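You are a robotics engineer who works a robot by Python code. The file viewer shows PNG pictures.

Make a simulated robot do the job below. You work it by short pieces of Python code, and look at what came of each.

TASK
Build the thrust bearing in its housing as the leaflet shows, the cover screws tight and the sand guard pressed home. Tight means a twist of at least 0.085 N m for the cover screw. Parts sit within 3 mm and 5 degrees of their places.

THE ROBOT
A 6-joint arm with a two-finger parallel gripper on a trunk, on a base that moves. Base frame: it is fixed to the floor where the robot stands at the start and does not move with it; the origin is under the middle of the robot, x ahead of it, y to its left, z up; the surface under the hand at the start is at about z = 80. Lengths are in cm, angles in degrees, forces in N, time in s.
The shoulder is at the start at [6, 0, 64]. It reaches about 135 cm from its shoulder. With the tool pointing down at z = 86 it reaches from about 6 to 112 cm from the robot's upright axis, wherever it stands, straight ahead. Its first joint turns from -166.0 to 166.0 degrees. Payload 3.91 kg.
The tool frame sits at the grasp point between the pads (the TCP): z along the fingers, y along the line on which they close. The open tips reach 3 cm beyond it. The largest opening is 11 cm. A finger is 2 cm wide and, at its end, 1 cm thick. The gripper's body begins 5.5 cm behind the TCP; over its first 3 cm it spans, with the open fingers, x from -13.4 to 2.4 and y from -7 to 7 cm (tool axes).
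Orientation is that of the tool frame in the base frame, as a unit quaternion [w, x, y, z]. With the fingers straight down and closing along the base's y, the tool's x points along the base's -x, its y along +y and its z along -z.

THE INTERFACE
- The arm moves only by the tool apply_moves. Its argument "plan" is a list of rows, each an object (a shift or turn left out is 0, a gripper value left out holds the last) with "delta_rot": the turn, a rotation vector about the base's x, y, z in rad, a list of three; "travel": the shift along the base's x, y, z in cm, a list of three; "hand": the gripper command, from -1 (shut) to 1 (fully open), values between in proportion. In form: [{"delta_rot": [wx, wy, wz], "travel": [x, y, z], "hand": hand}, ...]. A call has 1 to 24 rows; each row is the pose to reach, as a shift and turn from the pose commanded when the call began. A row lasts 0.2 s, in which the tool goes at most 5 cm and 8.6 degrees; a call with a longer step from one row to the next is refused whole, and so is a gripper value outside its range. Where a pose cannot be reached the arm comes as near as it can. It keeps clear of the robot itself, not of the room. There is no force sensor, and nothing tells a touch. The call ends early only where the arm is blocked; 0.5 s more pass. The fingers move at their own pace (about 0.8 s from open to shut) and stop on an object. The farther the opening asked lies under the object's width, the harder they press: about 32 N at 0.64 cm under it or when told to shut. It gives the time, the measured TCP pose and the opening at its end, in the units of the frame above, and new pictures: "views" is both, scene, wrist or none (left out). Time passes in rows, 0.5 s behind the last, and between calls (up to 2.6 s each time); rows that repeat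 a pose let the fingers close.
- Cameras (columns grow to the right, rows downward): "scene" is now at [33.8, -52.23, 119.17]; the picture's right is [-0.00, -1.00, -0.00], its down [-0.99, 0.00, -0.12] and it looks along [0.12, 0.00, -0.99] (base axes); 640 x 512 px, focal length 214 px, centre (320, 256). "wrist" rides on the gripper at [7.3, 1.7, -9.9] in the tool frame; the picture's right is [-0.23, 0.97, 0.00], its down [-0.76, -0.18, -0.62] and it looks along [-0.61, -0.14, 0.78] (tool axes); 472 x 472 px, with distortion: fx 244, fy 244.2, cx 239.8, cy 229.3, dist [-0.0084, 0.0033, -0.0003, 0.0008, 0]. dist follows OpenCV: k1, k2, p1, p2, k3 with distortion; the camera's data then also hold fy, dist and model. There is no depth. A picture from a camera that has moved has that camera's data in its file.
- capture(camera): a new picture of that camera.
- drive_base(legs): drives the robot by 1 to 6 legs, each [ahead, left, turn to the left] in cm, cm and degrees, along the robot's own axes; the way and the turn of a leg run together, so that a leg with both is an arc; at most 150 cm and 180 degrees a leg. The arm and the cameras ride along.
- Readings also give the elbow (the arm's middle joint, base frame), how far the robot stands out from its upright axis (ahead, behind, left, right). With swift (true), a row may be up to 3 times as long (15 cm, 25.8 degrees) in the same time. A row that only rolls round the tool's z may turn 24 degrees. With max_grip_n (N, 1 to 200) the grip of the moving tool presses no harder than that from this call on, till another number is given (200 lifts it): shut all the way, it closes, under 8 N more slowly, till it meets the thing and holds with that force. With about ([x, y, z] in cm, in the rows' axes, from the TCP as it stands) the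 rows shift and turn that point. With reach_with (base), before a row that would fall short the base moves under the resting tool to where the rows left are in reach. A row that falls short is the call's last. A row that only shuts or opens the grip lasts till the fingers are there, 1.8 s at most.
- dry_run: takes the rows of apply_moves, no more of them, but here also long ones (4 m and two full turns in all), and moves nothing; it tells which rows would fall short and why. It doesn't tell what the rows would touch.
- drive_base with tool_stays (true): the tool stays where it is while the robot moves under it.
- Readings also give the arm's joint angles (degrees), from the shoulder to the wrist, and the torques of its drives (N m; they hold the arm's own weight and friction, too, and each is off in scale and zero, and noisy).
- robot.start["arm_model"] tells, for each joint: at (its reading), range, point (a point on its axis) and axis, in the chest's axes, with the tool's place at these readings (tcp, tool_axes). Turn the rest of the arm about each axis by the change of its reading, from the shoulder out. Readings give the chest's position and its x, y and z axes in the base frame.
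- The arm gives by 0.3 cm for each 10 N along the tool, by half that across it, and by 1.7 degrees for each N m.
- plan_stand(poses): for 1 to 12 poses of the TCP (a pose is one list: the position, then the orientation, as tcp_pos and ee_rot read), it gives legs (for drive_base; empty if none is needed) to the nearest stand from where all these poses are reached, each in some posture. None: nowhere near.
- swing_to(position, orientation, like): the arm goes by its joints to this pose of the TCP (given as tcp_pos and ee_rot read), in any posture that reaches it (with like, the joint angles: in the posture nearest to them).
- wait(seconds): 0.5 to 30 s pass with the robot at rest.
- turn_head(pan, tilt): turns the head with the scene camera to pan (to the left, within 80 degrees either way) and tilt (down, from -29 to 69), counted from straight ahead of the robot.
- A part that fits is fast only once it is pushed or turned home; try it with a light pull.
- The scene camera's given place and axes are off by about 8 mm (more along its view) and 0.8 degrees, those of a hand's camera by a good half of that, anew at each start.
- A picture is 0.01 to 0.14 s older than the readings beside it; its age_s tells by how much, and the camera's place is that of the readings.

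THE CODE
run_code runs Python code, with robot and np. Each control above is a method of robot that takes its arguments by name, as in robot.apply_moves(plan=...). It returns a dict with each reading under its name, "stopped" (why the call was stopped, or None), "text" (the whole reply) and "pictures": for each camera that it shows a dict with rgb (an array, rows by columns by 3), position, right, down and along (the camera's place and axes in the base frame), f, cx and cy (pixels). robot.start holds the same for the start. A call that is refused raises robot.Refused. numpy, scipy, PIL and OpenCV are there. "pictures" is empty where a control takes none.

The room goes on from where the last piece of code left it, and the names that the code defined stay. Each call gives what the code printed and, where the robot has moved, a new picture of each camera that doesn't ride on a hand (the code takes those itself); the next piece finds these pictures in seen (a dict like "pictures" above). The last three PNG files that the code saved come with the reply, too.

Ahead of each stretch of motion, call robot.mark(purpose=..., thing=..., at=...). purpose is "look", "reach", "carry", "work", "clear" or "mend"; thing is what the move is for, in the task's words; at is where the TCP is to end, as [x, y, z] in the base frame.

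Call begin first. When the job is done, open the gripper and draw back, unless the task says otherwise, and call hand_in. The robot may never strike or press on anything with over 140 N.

Request:
begin()

```text
The code runs in /workdir/runs/start0.
time_s: 0.0
tcp_pos: [21.59, -52.28, 115.78]
ee_rot: [0.0, 0.0, 1.0, 0.0]
width: 11.01
joint angles: [73.5, -3.6, 0.0, 85.1, 0.0, 98.4, -73.5]
joint torques: [1.87, -24.86, -0.44, -16.72, 0.19, -0.02, -0.28]
elbow: [6.15, -0.72, 123.41]
robot x, y, heading: [-0.19, 0.13, 0.0]
stands out: [35.3, 30.5, 30.5, 59.3]
chest position: [6.17, -0.07, 64.16]
chest axes: [[1.0, 0.0, -0.0012], [0.0, 1.0, 0.0014], [0.0012, -0.0014, 1.0]]
head pan, tilt: [0.3, -7.2]
at 0 s; pictures: scene
```

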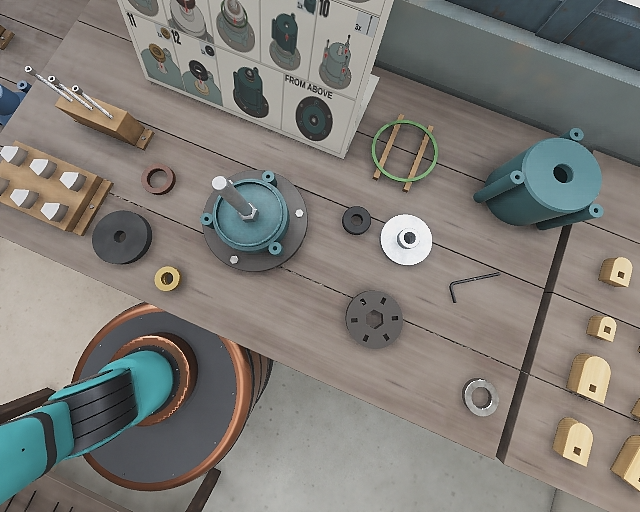

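```python
import json
s=robot.start
for k,v in s.items():
    if k!='pictures': print(k, ':', v)
for k,p in s['pictures'].items():
    print(k,{a:(b if a!='rgb' else b.shape) for a,b in p.items()})
print([m for m in dir(robot) if not m.startswith('_')])
from PIL import Image
im=Image.fromarray(s['pictures']['scene']['rgb'])
im.resize((1920,1536),Image.LANCZOS).save('s0.png')
r=robot.capture(camera='wrist')
print(r['text'])
p=r['pictures']['wrist']
print({a:(b if a!='rgb' else b.shape) for a,b in p.items()})
Image.fromarray(p['rgb']).resize((944,944),Image.LANCZOS).save('w0.png')
```

```text
stopped : None
text : time_s: 0.0
tcp_pos: [21.59, -52.28, 115.78]
ee_rot: [0.0, 0.0, 1.0, 0.0]
width: 11.01
joint angles: [73.5, -3.6, 0.0, 85.1, 0.0, 98.4, -73.5]
joint torques: [1.87, -24.86, -0.44, -16.72, 0.19, -0.02, -0.28]
elbow: [6.15, -0.72, 123.41]
robot x, y, heading: [-0.19, 0.13, 0.0]
stands out: [35.3, 30.5, 30.5, 59.3]
chest position: [6.17, -0.07, 64.16]
chest axes: [[1.0, 0.0, -0.0012], [0.0, 1.0, 0.0014], [0.0012, -0.0014, 1.0]]
head pan, tilt: [0.3, -7.2]
time_s : 0.0
tcp_pos : [21.59, -52.28, 115.78]
ee_rot : [0.0, 0.0, 1.0, 0.0]
width : 11.01
joint angles : [73.5, -3.6, 0.0, 85.1, 0.0, 98.4, -73.5]
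joint torques : [1.87, -24.86, -0.44, -16.72, 0.19, -0.02, -0.28]
elbow : [6.15, -0.72, 123.41]
robot x, y, heading : [-0.19, 0.13, 0.0]
stands out : [35.3, 30.5, 30.5, 59.3]
chest position : [6.17, -0.07, 64.16]
chest axes : [[1.0, 0.0, -0.0012], [0.0, 1.0, 0.0014], [0.0012, -0.0014, 1.0]]
head pan, tilt : [0.3, -7.2]
arm_model : {'at': [73.52, -3.62, 0.0, 85.05, 0.04, 98.44, -73.48], 'range': [[-164.0, 164.0], [-84.0, 118.0], [0.0, 0.0], [2.0, 147.0], [-164.0, 164.0], [-115.0, 115.0], [-172.0, 172.0]], 'point': [[-0.06, 0.07, -15.24], [-0.08, 0.09, -0.24], [-0.42, 1.19, 17.5], [0.1, -0.66, 59.21], [4.81, -16.6, 66.42], [15.24, -51.87, 72.02], [15.25, -51.89, 65.02]], 'axis': [[0.0012, -0.0014, -1.0], [0.9589, 0.2837, 0.0008], [0.0, 0.0, 0.0], [0.9589, 0.2837, 0.0008], [0.2803, -0.948, 0.1506], [0.9589, 0.2838, 0.0015], [0.0025, -0.0032, -1.0]], 'slides': [False, False, False, False, False, False, False], 'tcp': [15.29, -51.94, 51.52], 'tool_axes': [[-1.0, 0.0005, -0.0025], [0.0005, 1.0, -0.0032], [0.0025, -0.0032, -1.0]]}
scene {'position': array([ 33.8 , -52.23, 119.17]), 'right': array([-5.0e-04, -1.0e+00, -4.9e-03]), 'down': array([-0.9922,  0.0011, -0.1246]), 'along': array([ 0.1246,  0.0048, -0.9922]), 'f': 214.5, 'cx': 320.0, 'cy': 256.0, 'age_s': 0.024, 'rgb': (512, 640, 3)}
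wrist {'position': array([ 14.24, -50.63, 125.64]), 'right': array([2.280e-01, 9.736e-01, 9.000e-04]), 'down': array([ 0.7602, -0.1786,  0.6247]), 'along': array([ 0.6084, -0.1417, -0.7809]), 'f': 244.0, 'cx': 239.8, 'cy': 229.3, 'fy': 244.2, 'dist': array([-0.0084,  0.0033, -0.0003,  0.0008,  0.    ]), 'model': 'radial', 'age_s': 0.027, 'rgb': (472, 472, 3)}
['Refused', 'start']
taken
{'position': array([ 14.24, -50.63, 125.64]), 'right': array([2.280e-01, 9.736e-01, 9.000e-04]), 'down': array([ 0.7602, -0.1786,  0.6247]), 'along': array([ 0.6084, -0.1417, -0.7809]), 'f': 244.0, 'cx': 239.8, 'cy': 229.3, 'fy': 244.2, 'dist': array([-0.0084,  0.0033, -0.0003,  0.0008,  0.    ]), 'model': 'radial', 'age_s': 0.027, 'rgb': (472, 472, 3)}
at 0 s; pictures: s0.png, w0.png
```

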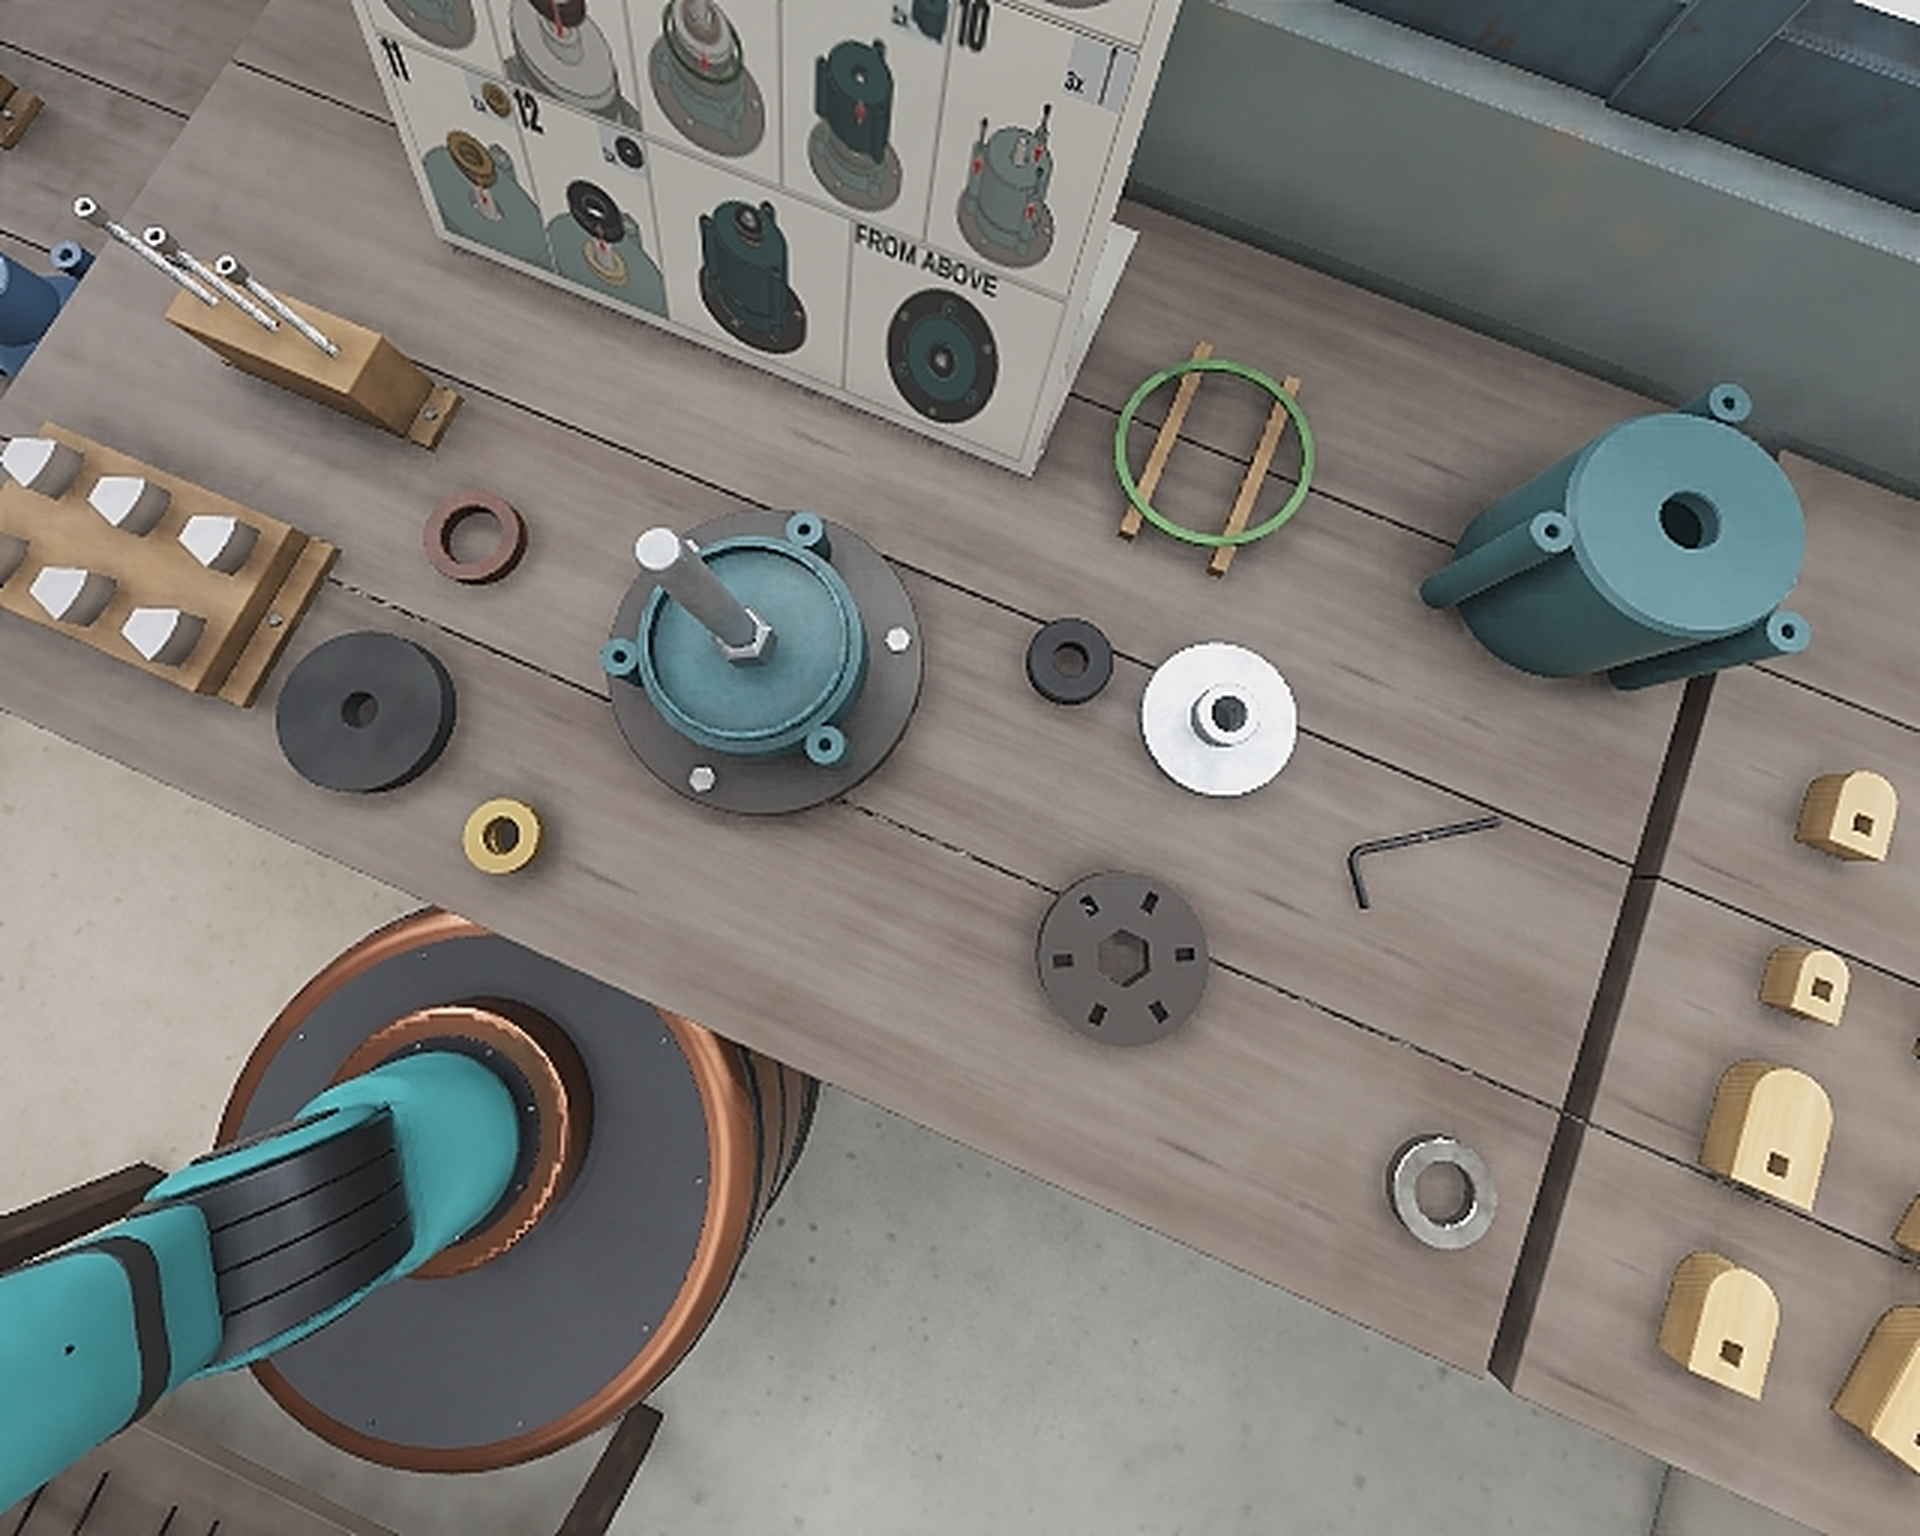

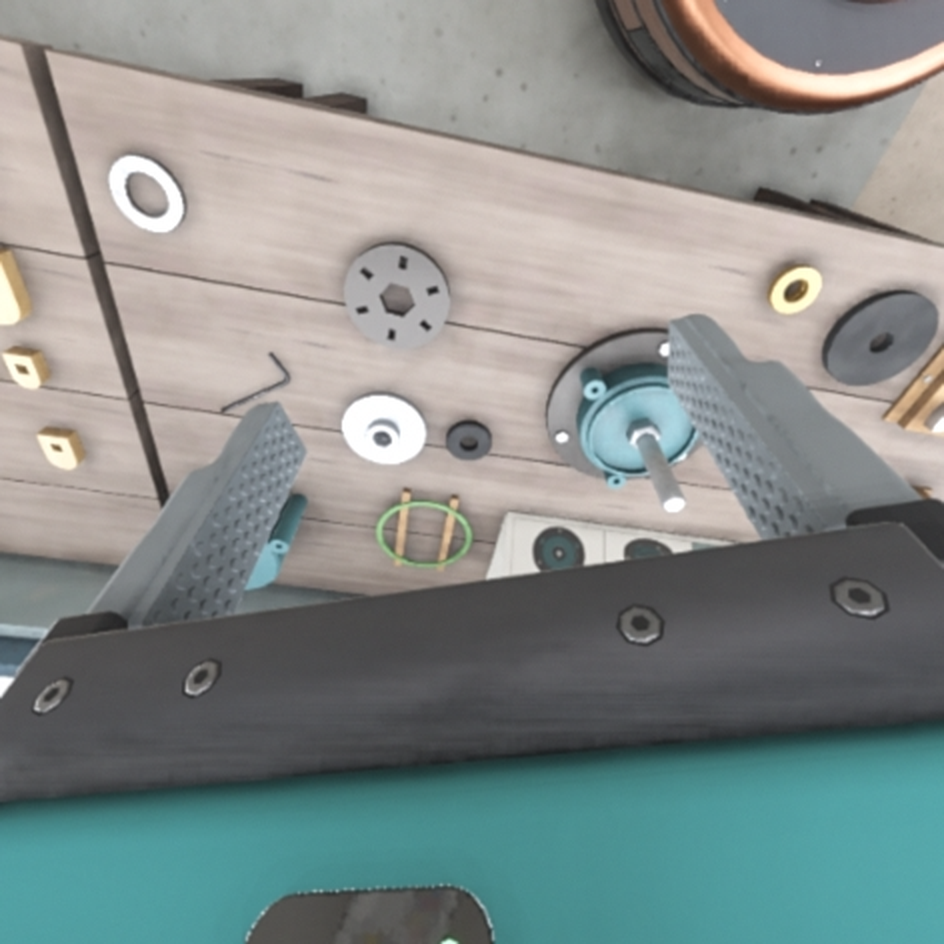

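```python
import cv2
def show(p,name,box=None,scale=3):
    im=Image.fromarray(p['rgb'])
    if box is not None: im=im.crop(box)
    im.resize((int(im.width*scale),int(im.height*scale)),Image.LANCZOS).save(name)
def caminfo(p): return {a:(np.round(b,4).tolist() if a not in('rgb','model') else '') for a,b in p.items()}
PICS={}
PICS['s0']=s['pictures']['scene']; PICS['w0']=p
robot.mark(purpose='look',thing='leaflet',at=[21.59,-52.28,115.78])
r=robot.turn_head(pan=30,tilt=-29)
print(r['text'])
p=r['pictures']['scene']; PICS['s1']=p
print(caminfo(p))
show(p,'s1.png')
```

```text
time_s: 1.4
tcp_pos: [21.61, -52.3, 115.81]
ee_rot: [-0.001, 0.0, 1.0, 0.0]
width: 11.01
joint angles: [73.5, -3.6, 0.0, 85.0, 0.0, 98.5, -73.5]
joint torques: [1.2, -25.56, 0.17, -15.82, 0.08, -0.15, -0.4]
elbow: [6.13, -1.08, 123.4]
robot x, y, heading: [-0.19, 0.13, 0.0]
stands out: [37.9, 30.5, 30.5, 59.3]
chest position: [6.17, -0.07, 64.16]
chest axes: [[1.0, 0.0, -0.0012], [0.0, 1.0, 0.0014], [0.0012, -0.0014, 1.0]]
head pan, tilt: [29.9, -28.6]
{'position': [37.1, -48.5, 122.23], 'right': [-0.0009, -0.8663, -0.4995], 'down': [-0.8785, 0.2394, -0.4136], 'along': [0.4778, 0.4384, -0.7612], 'f': 214.5, 'cx': 320.0, 'cy': 256.0, 'age_s': 0.039, 'rgb': ''}
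at 1 s; pictures: scene, s1.png
```

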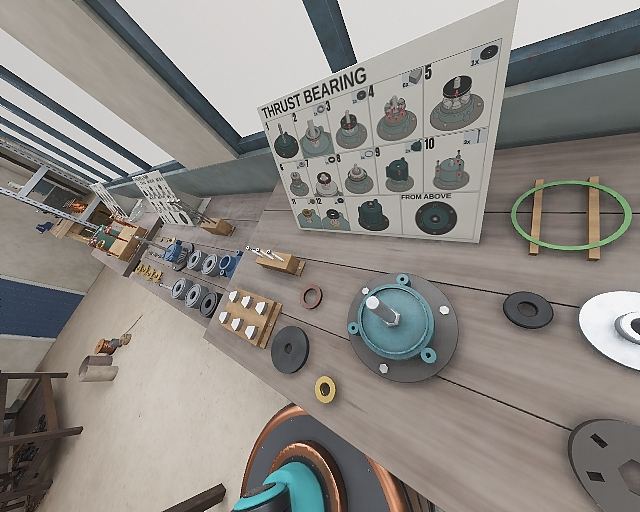

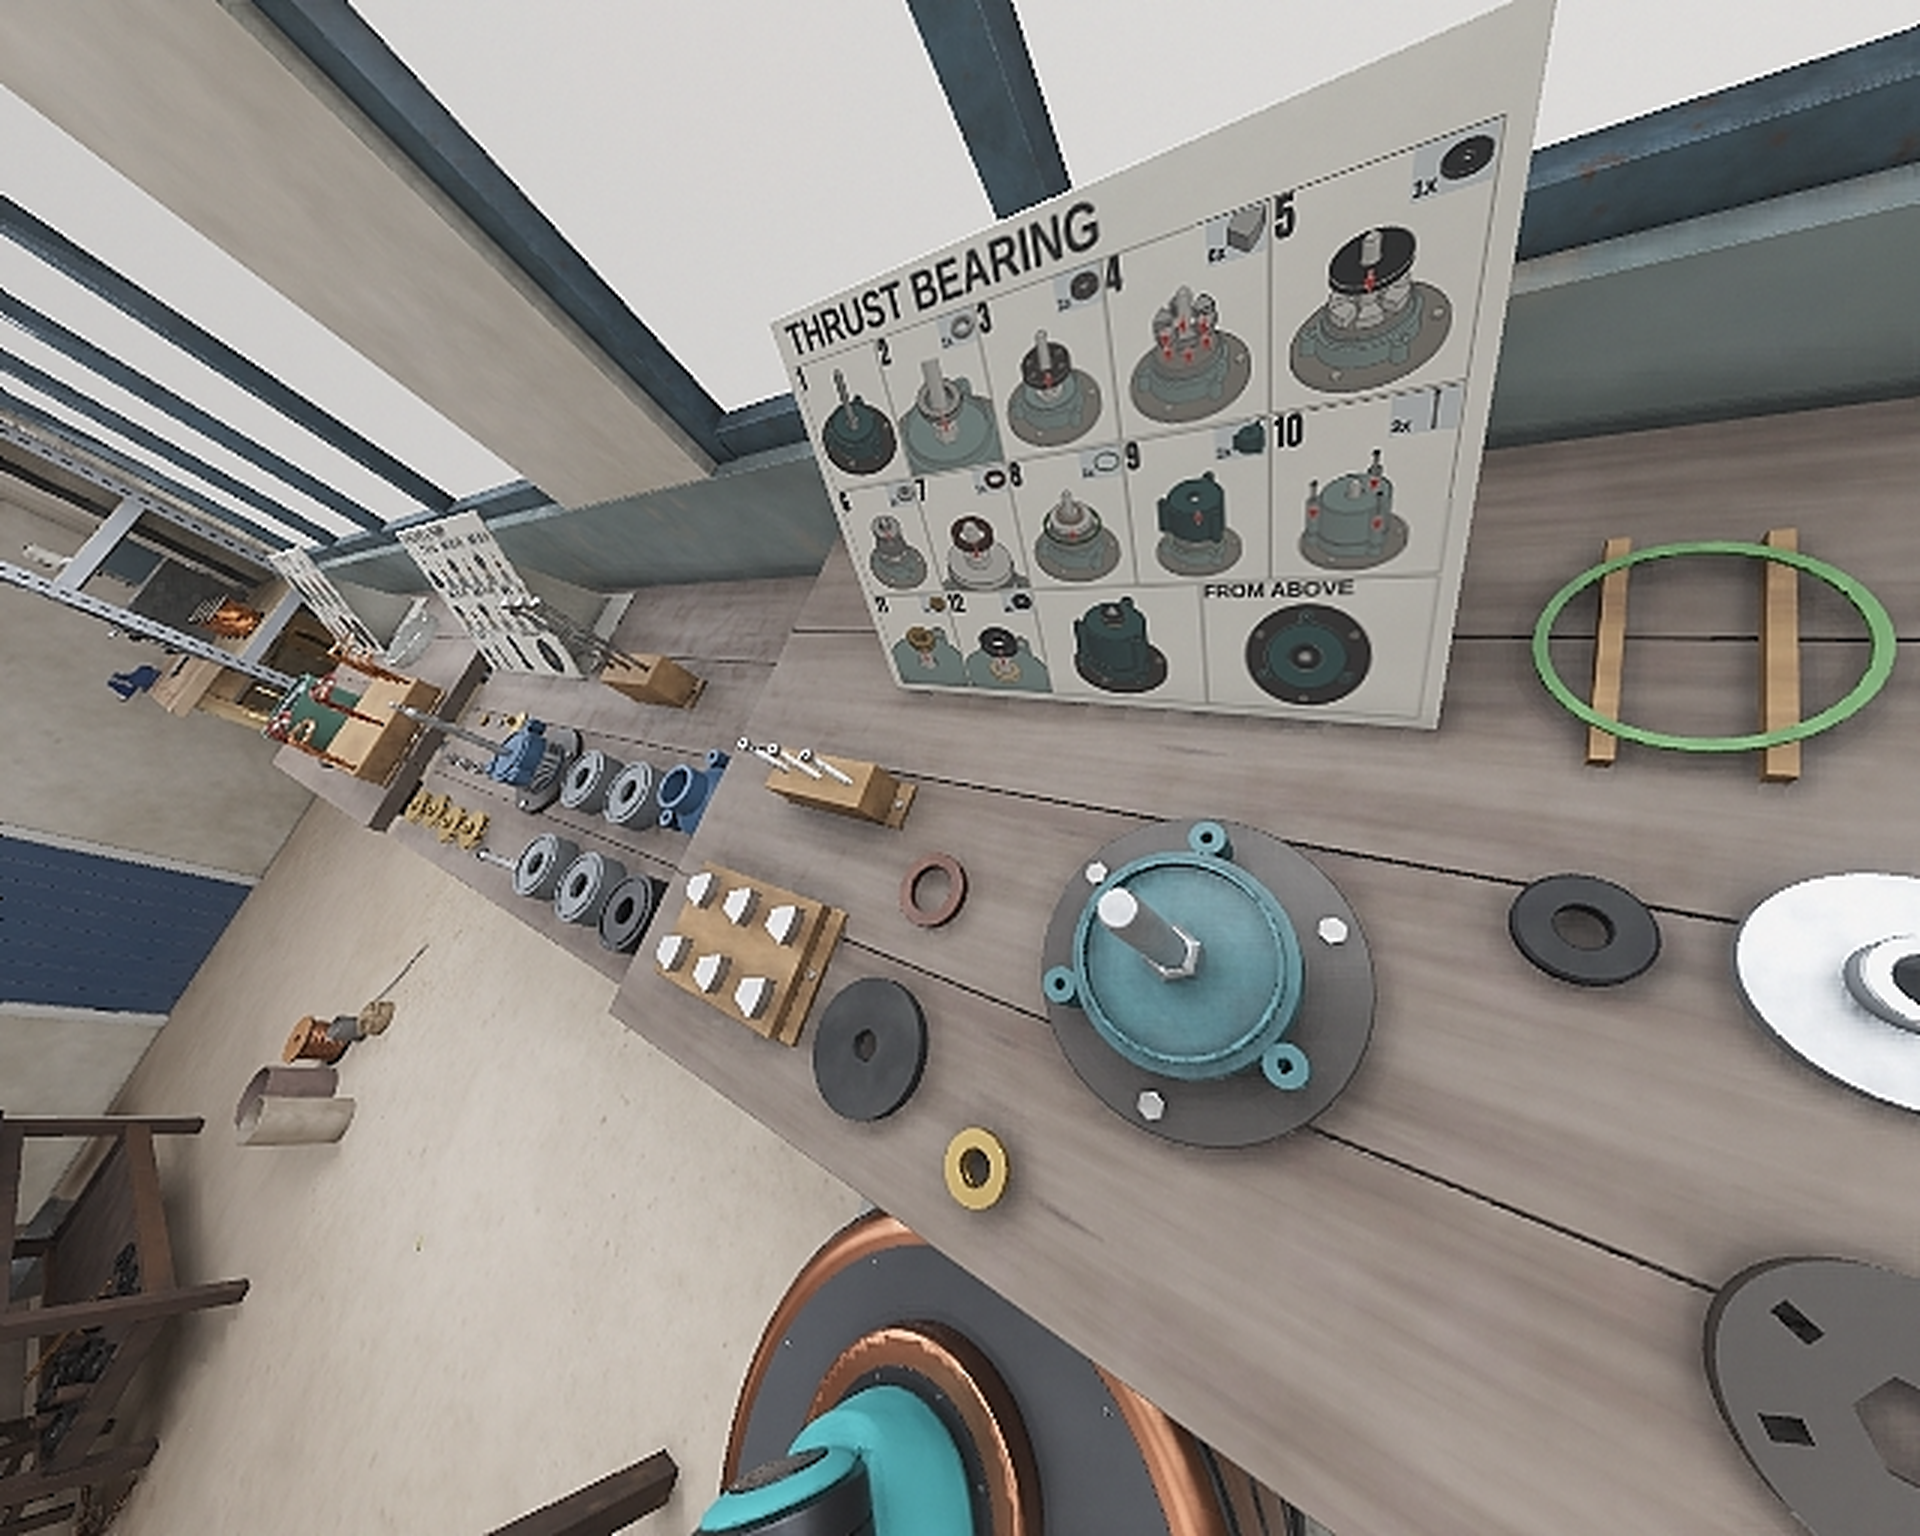

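```python
from scipy.spatial.transform import Rotation as Rot
from scipy.optimize import least_squares
def camR(p):
    M=np.array([p['right'],p['down'],p['along']],float).T
    U,_,Vt=np.linalg.svd(M); return U@Vt
def Kof(p): return np.array([[p['f'],0,p['cx']],[0,p.get('fy',p['f']),p['cy']],[0,0,1.]])
def ray(p,uv):
    uv=np.array(uv,float).reshape(-1,1,2)
    n=cv2.undistortPoints(uv,Kof(p),np.array(p.get('dist',np.zeros(5)),float)).reshape(-1,2)
    d=np.c_[n,np.ones(len(n))]@camR(p).T
    return d/np.linalg.norm(d,axis=1)[:,None]
def onz(p,uv,z):
    d=ray(p,uv); o=np.array(p['position']); t=(z-o[2])/d[:,2]
    return np.squeeze(o+d*t[:,None])
def proj(p,X):
    X=np.array(X,float).reshape(-1,3); c=(X-np.array(p['position']))@camR(p)
    x=c[:,0]/c[:,2]; y=c[:,1]/c[:,2]
    if 'dist' in p:
        k1,k2,p1,p2,k3=p['dist']; r2=x*x+y*y; g=1+k1*r2+k2*r2*r2+k3*r2**3
        x,y=x*g+2*p1*x*y+p2*(r2+2*x*x), y*g+p1*(r2+2*y*y)+2*p2*x*y
    return np.c_[p['cx']+p['f']*x,p['cy']+p.get('fy',p['f'])*y]
def tri(obs):
    A=np.zeros((3,3));b=np.zeros(3)
    for p,uv in obs:
        d=ray(p,uv)[0];M=np.eye(3)-np.outer(d,d);A+=M;b+=M@np.array(p['position'])
    X=np.linalg.solve(A,b)
    return X,[np.round(proj(p,X)[0]-uv,1).tolist() for p,uv in obs]
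src=np.float32([[772,320],[1562,-22],[1438,728],[898,686]])/3-0.33
dst=np.float32([[0,0],[1760,0],[1760,1360],[0,1360]])
H=cv2.getPerspectiveTransform(src,dst)
Image.fromarray(cv2.warpPerspective(PICS['s1']['rgb'],H,(1760,1360),flags=cv2.INTER_LANCZOS4)).save('leaf.png')
S0,S1,W0=PICS['s0'],PICS['s1'],PICS['w0']
for n,a,b,c in [('shaft top',(657,549),(1117,908),(674,504)),('bolt r',(898,639),(1334,929),(562,437)),('bolt b',(702,779),(1151,1104),(665,349)),('lug1',(804,529),(1207,838),(615,482)),('lug2',(825,745),(1284,1066),(593,388)),('leaf br',(1032,475),(1438,728),(506,513))]:
    print(n,tri([(S0,np.array(a)/3-.5),(S1,np.array(b)/3-.5),(W0,np.array(c)/2-.5)]))
```

```text
shaft top (array([ 44.46923149, -41.40933023,  97.31410241]), [[1.8, 0.5], [0.9, 0.2], [1.9, 0.4]])
bolt r (array([ 45.63645105, -48.75188709,  84.11216156]), [[1.6, -0.1], [1.0, 0.2], [1.9, -0.2]])
bolt b (array([ 37.69778802, -38.27811027,  84.46130696]), [[2.0, -0.3], [0.9, 0.8], [2.4, 0.1]])
lug1 (array([ 50.59810207, -44.0431747 ,  87.0797579 ]), [[1.7, 0.2], [1.6, 0.0], [2.6, 0.1]])
lug2 (array([ 39.24416329, -45.23860486,  86.08095811]), [[1.8, 0.0], [1.5, 0.3], [2.5, -0.1]])
leaf br (array([ 56.00430368, -56.56614241,  83.24101929]), [[1.6, 0.1], [2.4, -0.9], [2.5, -0.7]])
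at 1 s; pictures: leaf.png
```

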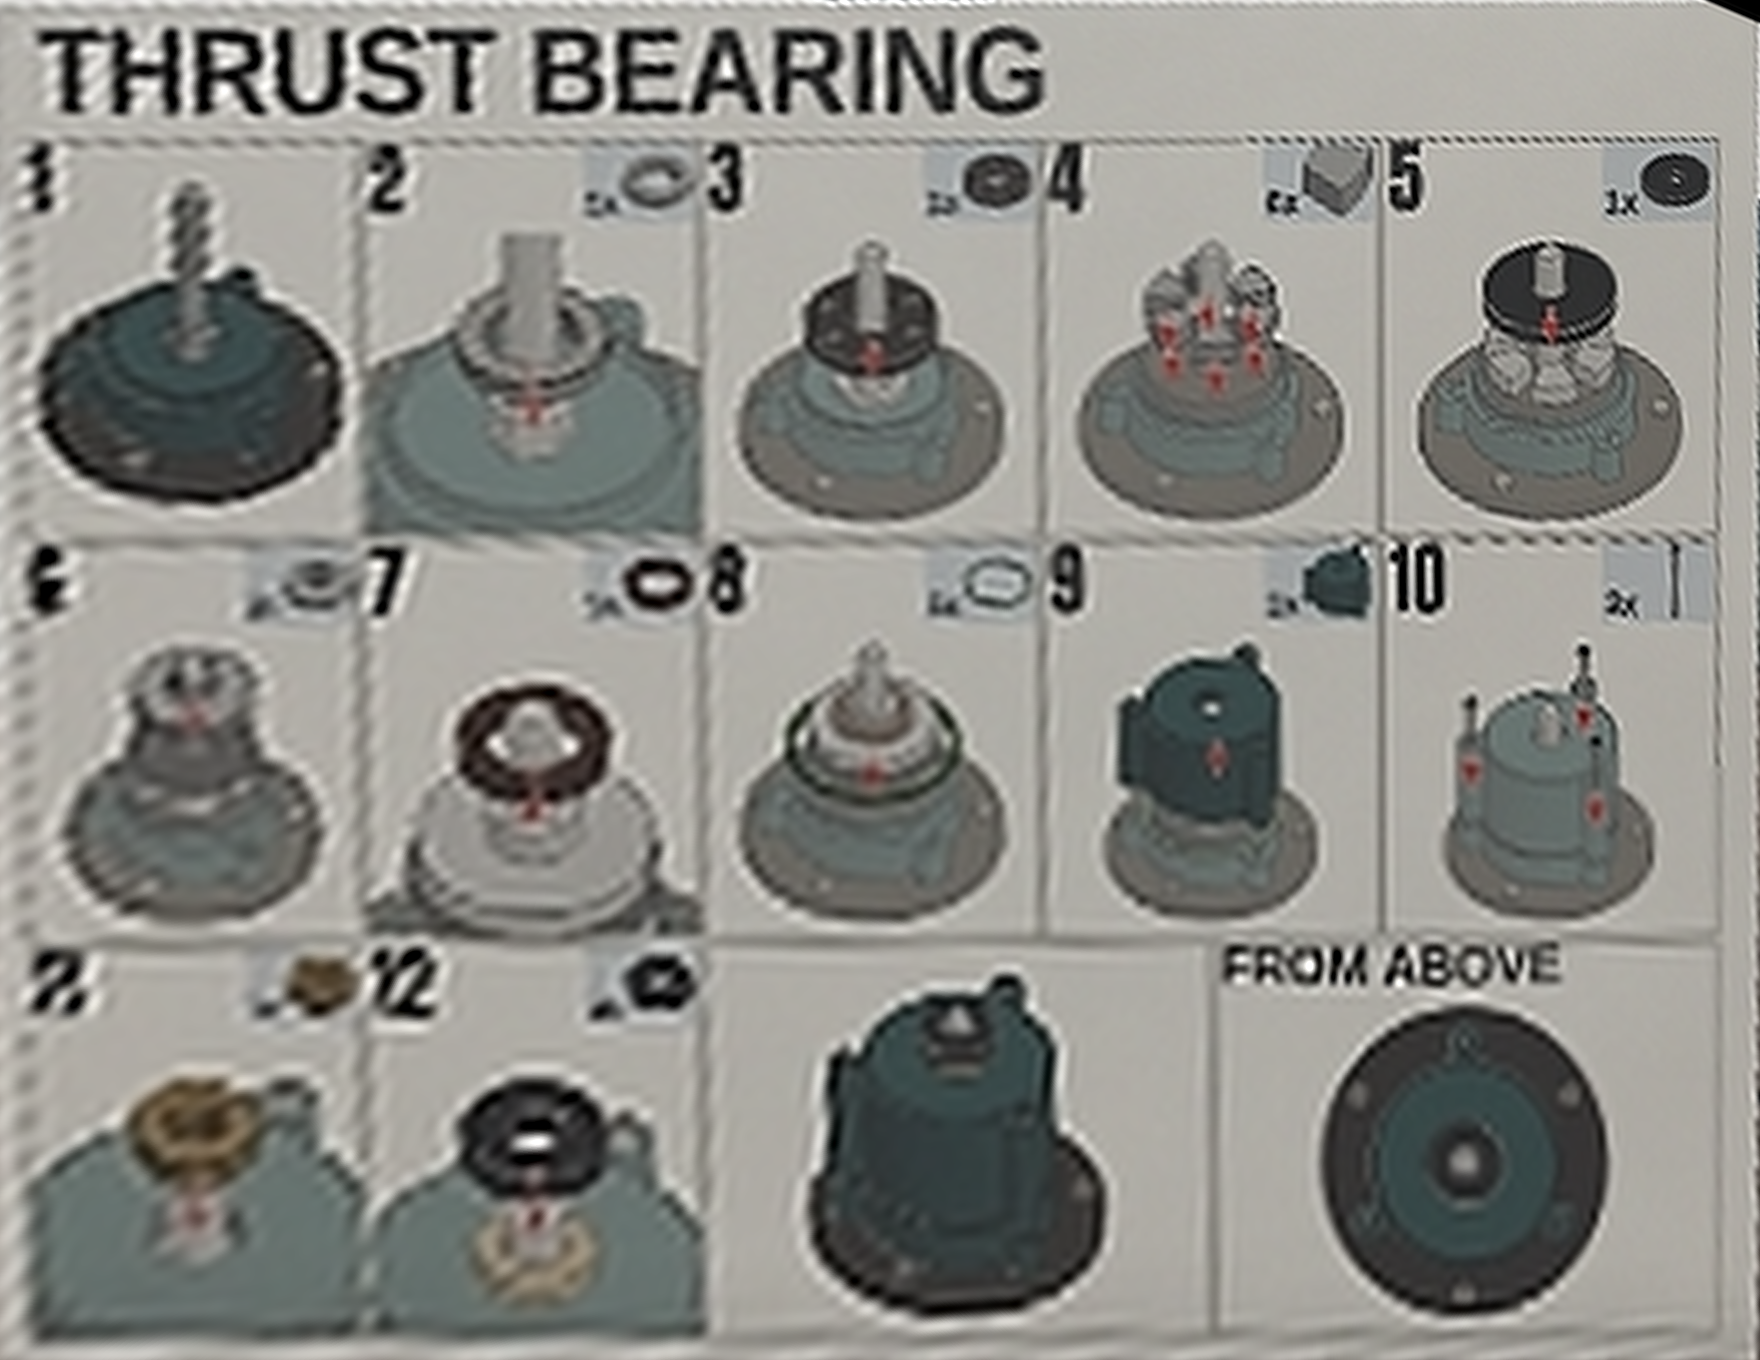

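```python
LOG={}
def keep(name,r,cam):
    p=r['pictures'][cam]; p=dict(p); p['cam']=cam
    p['tcp']=np.array(LAST['tcp_pos'],float); p['q']=np.array(LAST['ee_rot'],float); p['head']=LAST['head pan, tilt']; p['width']=LAST['width']
    PICS[name]=p; return p
for n,c in(('s0','scene'),('w0','wrist')):
    PICS[n]=dict(PICS[n],cam=c,tcp=np.array(s['tcp_pos']),q=np.array(s['ee_rot']),head=s['head pan, tilt'],width=11.01)
PICS['s1']=dict(PICS['s1'],cam='scene',tcp=np.array(r['tcp_pos']),q=np.array(r['ee_rot']),head=r['head pan, tilt'],width=11.01)
robot.mark(purpose='look',thing='parts and fingers',at=[21.6,-52.3,115.8])
r=robot.turn_head(pan=0,tilt=22); LAST=r
print(r['text'])
p=keep('s2',r,'scene'); print(caminfo({k:p[k] for k in('position','right','down','along')}))
show(p,'s2.png')
```

```text
time_s: 2.9
tcp_pos: [21.61, -52.3, 115.81]
ee_rot: [-0.001, 0.0, 1.0, 0.0]
width: 11.01
joint angles: [73.5, -3.6, 0.0, 85.0, 0.0, 98.5, -73.5]
joint torques: [1.9, -24.86, -0.41, -16.18, 0.1, -0.15, -0.25]
elbow: [6.13, -1.08, 123.4]
robot x, y, heading: [-0.19, 0.13, 0.0]
stands out: [33.1, 30.5, 30.5, 59.3]
chest position: [6.17, -0.07, 64.16]
chest axes: [[1.0, 0.0, -0.0012], [0.0, 1.0, 0.0014], [0.0012, -0.0014, 1.0]]
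head pan, tilt: [0.2, 21.9]
{'position': [28.66, -52.27, 118.59], 'right': [-0.0006, -1.0, -0.0032], 'down': [-0.9273, -0.0007, 0.3744], 'along': [-0.3744, 0.0032, -0.9273]}
at 3 s; pictures: scene, s2.png
```

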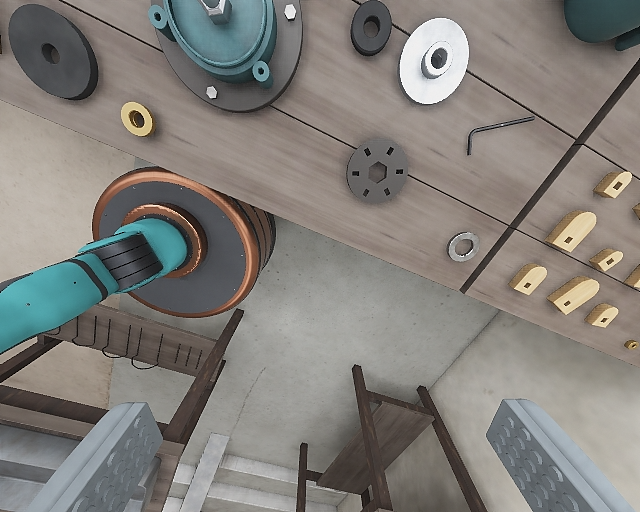

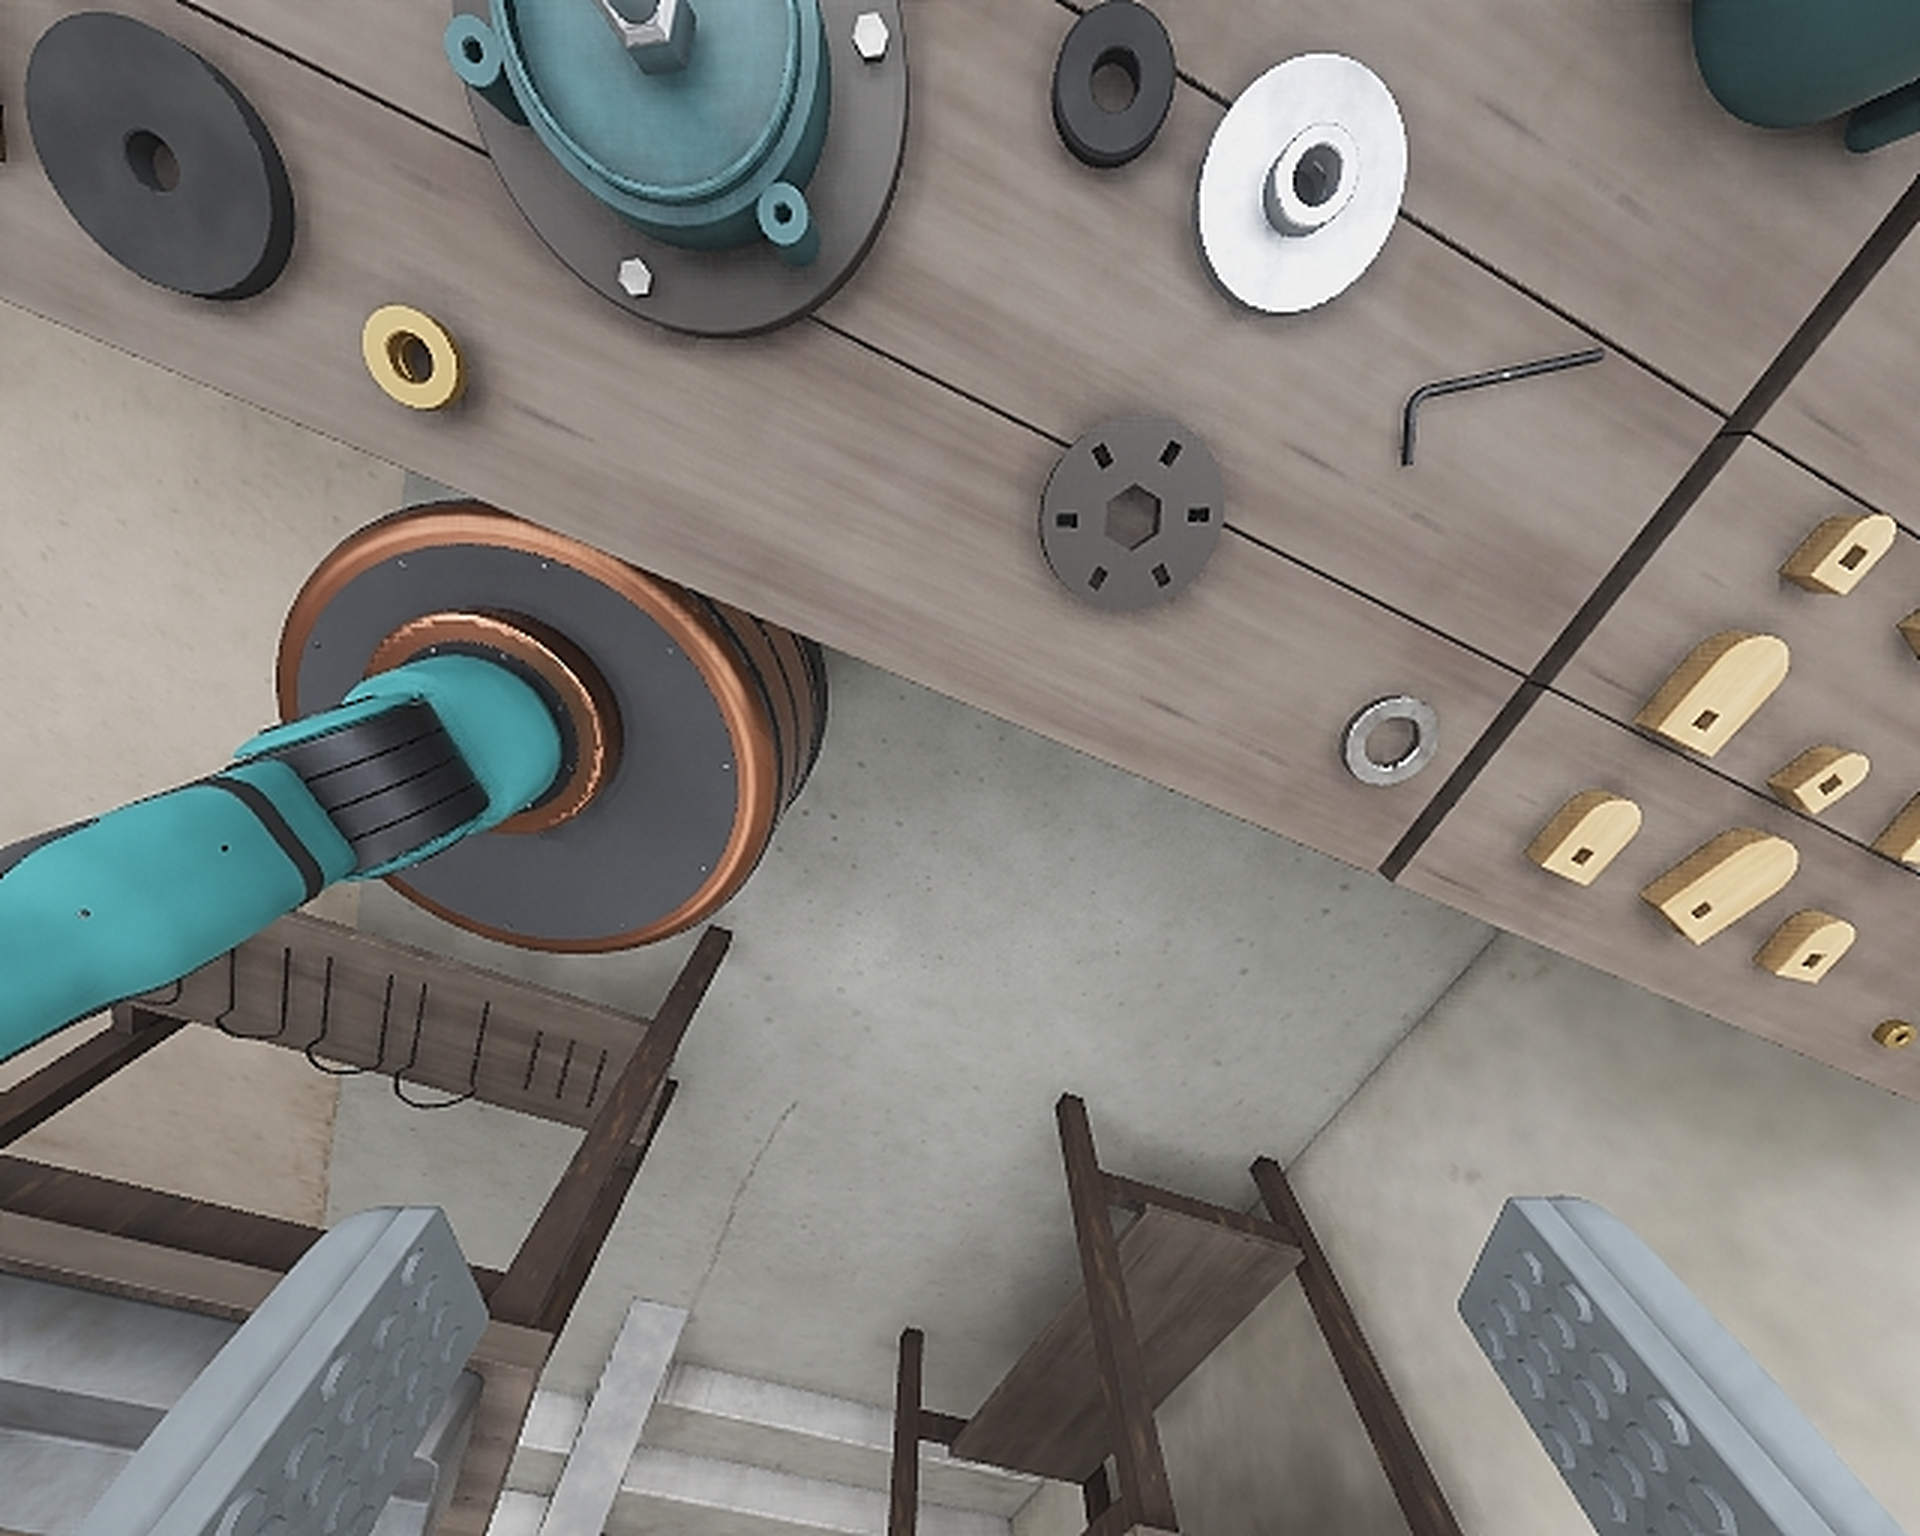

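```python
def ortho(p,z,x0,x1,y0,y1,res):
    # image: columns = -y, rows = -x
    xs=np.arange(x1,x0,-res); ys=np.arange(y1,y0,-res)
    Y,X=np.meshgrid(ys,xs); P=np.c_[X.ravel(),Y.ravel(),np.full(X.size,z)]
    uv=proj(p,P).astype(np.float32); c=(P-np.array(p['position']))@camR(p)
    uv[c[:,2]<0.1*np.linalg.norm(c,axis=1)]=-10
    return cv2.remap(p['rgb'],uv[:,0].reshape(X.shape),uv[:,1].reshape(X.shape),cv2.INTER_CUBIC)
ims=[ortho(PICS[n],82,10,80,-100,-5,0.1) for n in('s0','s1','s2','w0')]
Image.fromarray(np.vstack([np.hstack(ims[:2]),np.hstack(ims[2:])])).save('o.png')
for n in ('s0','s2','w0'): 
    p=PICS[n]; R=Rot.from_quat(np.roll(p['q'],-1)).as_matrix()
    print(n,(np.array(p['position'])-p['tcp'])@R)
    tips=np.array([[-1,5.5,3],[1,5.5,3],[-1,-5.5,3],[1,-5.5,3]])@R.T+p['tcp']
    print(proj(p,tips))
```

```text
s0 [-12.21   0.05  -3.39]
[[ 86.35447593 770.71540653]
 [ 74.06448445 888.0653068 ]
 [563.73477949 775.71308648]
 [576.79376958 894.65723562]]
s2 [-7.04442591  0.03       -2.79409443]
[[167.16960376 352.70408314]
 [180.76849739 391.56214987]
 [476.47099695 353.35871155]
 [462.54860736 392.32188724]]
w0 [ 7.35  1.65 -9.86]
[[334.19008987 189.55163738]
 [334.44067323 158.18029945]
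 [163.25404837 223.11313466]
 [149.6115184  197.76470861]]
at 3 s; pictures: o.png
```

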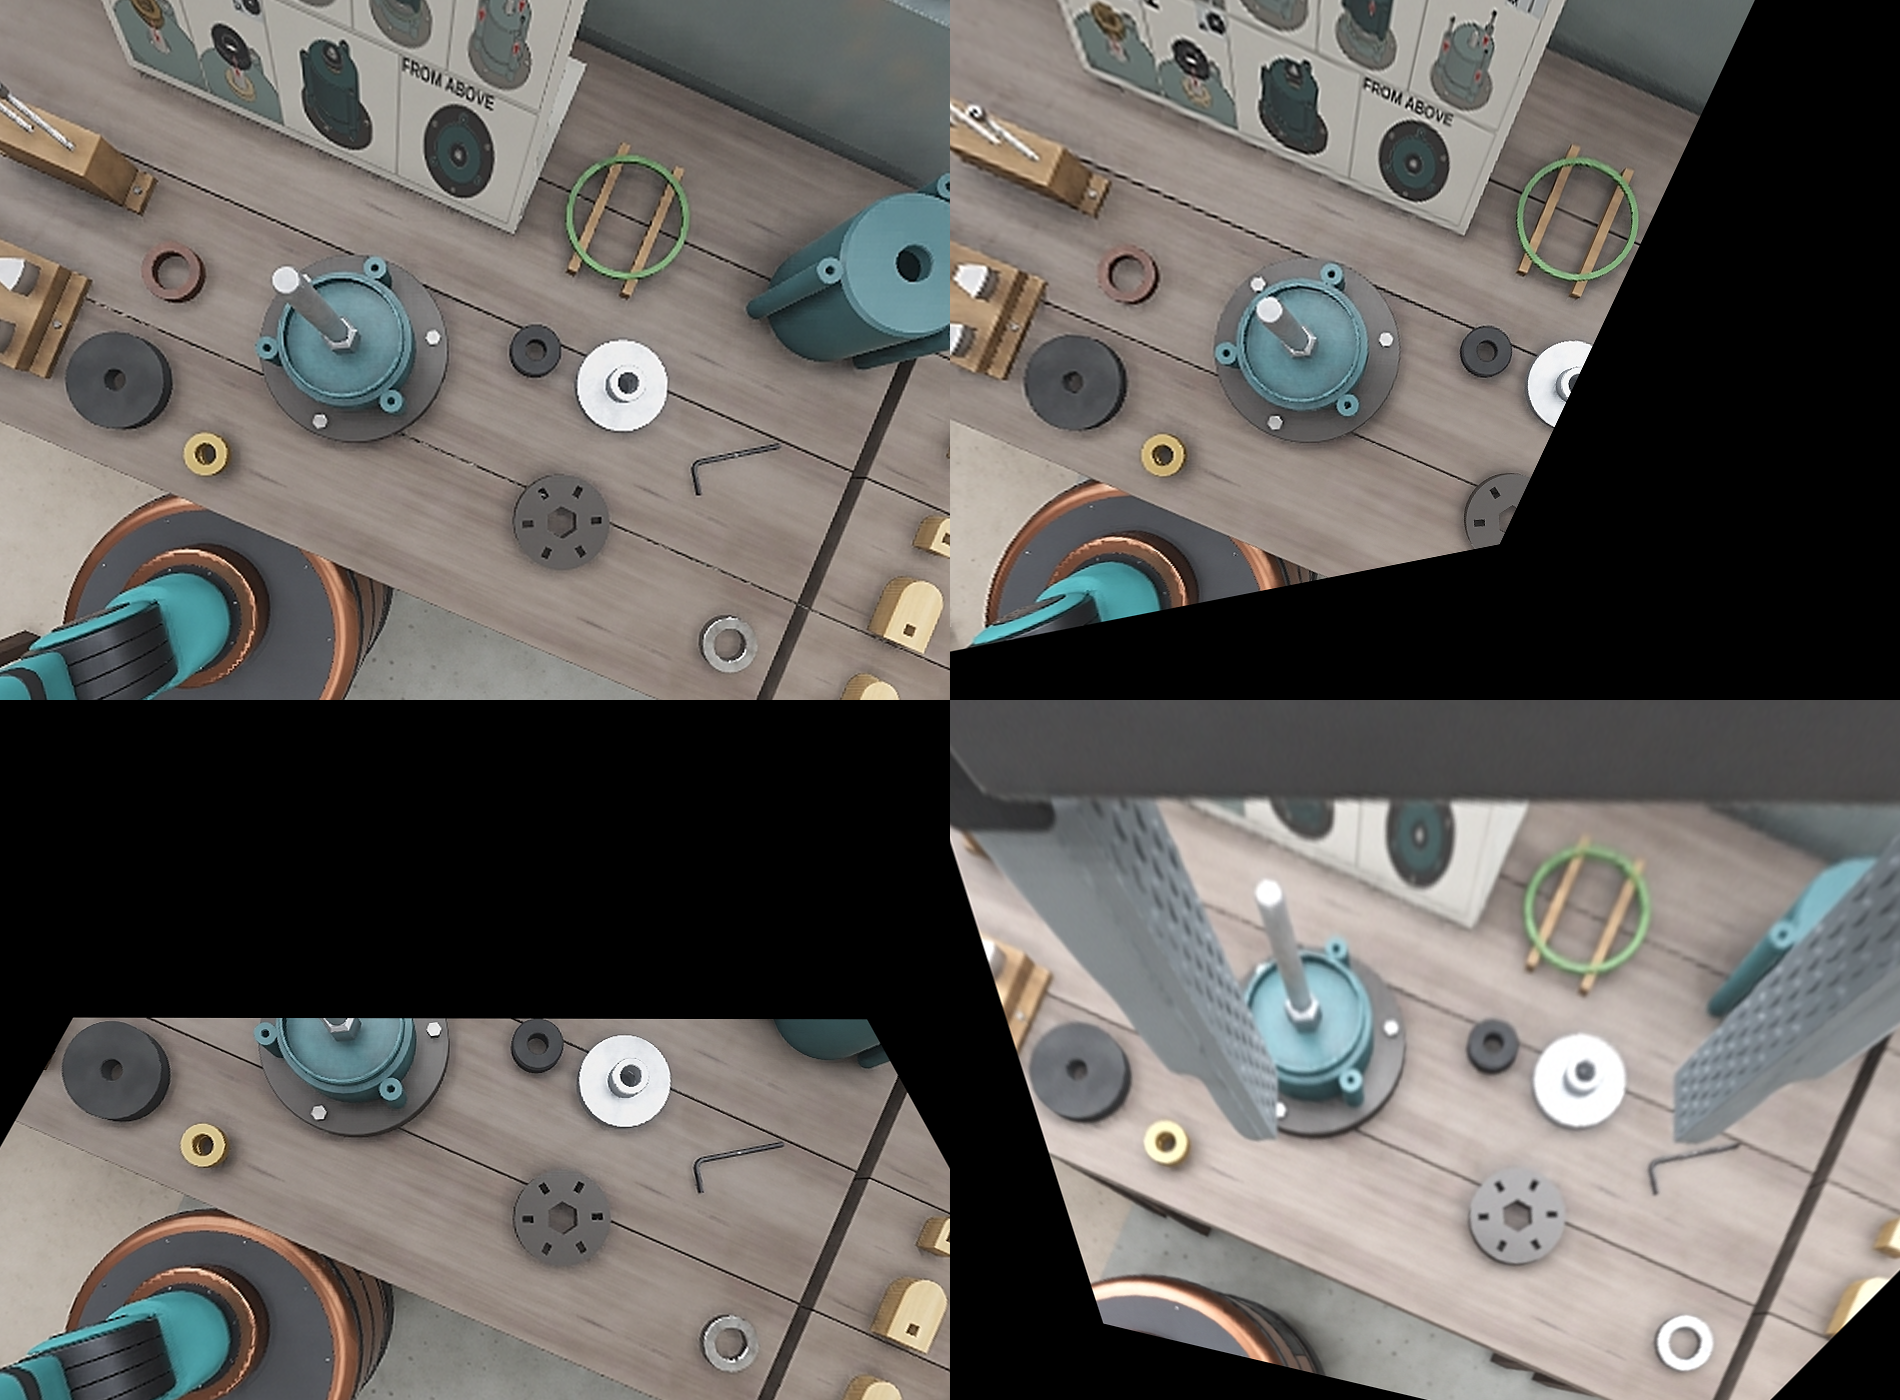

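```python
from PIL import ImageDraw
def crop(p,box,scale=8,grid=10,gamma=1.0,pts=None,lines=None):
    x0,y0,x1,y1=[int(v) for v in box]
    a=p['rgb']
    if gamma!=1: a=(255*(a/255.)**gamma).astype(np.uint8)
    im=Image.fromarray(a).crop((x0,y0,x1,y1)).resize((int((x1-x0)*scale),int((y1-y0)*scale)),Image.BICUBIC)
    d=ImageDraw.Draw(im)
    T=lambda u,v:((u-x0+.5)*scale,(v-y0+.5)*scale)
    if grid:
        for u in range((x0//grid+1)*grid,x1,grid):
            X=T(u,0)[0]; d.line([X,0,X,8],fill=(255,255,0)); d.text((X+2,8),str(u),fill=(255,255,0))
        for v in range((y0//grid+1)*grid,y1,grid):
            Y=T(0,v)[1]; d.line([0,Y,8,Y],fill=(255,255,0)); d.text((10,Y-5),str(v),fill=(255,255,0))
        for u in range((x0//grid+1)*grid,x1,grid):
            for v in range((y0//grid+1)*grid,y1,grid):
                X,Y=T(u,v); d.point([X,Y],fill=(255,255,0))
    if pts is not None:
        for u,v in pts:
            X,Y=T(u,v); d.ellipse([X-1.5,Y-1.5,X+1.5,Y+1.5],fill=(255,0,0))
    if lines is not None:
        for L in lines:
            for u,v in L:
                X,Y=T(u,v); d.ellipse([X-.8,Y-.8,X+.8,Y+.8],fill=(255,0,0))
    return im
def sheet(ims,name,cols=2):
    w=max(i.width for i in ims);h=max(i.height for i in ims);rows=(len(ims)+cols-1)//cols
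    S=Image.new('RGB',(w*cols,h*rows))
    for k,i in enumerate(ims): S.paste(i,((k%cols)*w,(k//cols)*h))
    S.save(name)
sheet([crop(PICS['s2'],(100,385,180,465)),crop(PICS['s2'],(470,385,550,465)),crop(PICS['w0'],(100,185,180,265)),crop(PICS['w0'],(315,145,395,225))],'f.png')
```

```text
at 3 s; pictures: f.png
```

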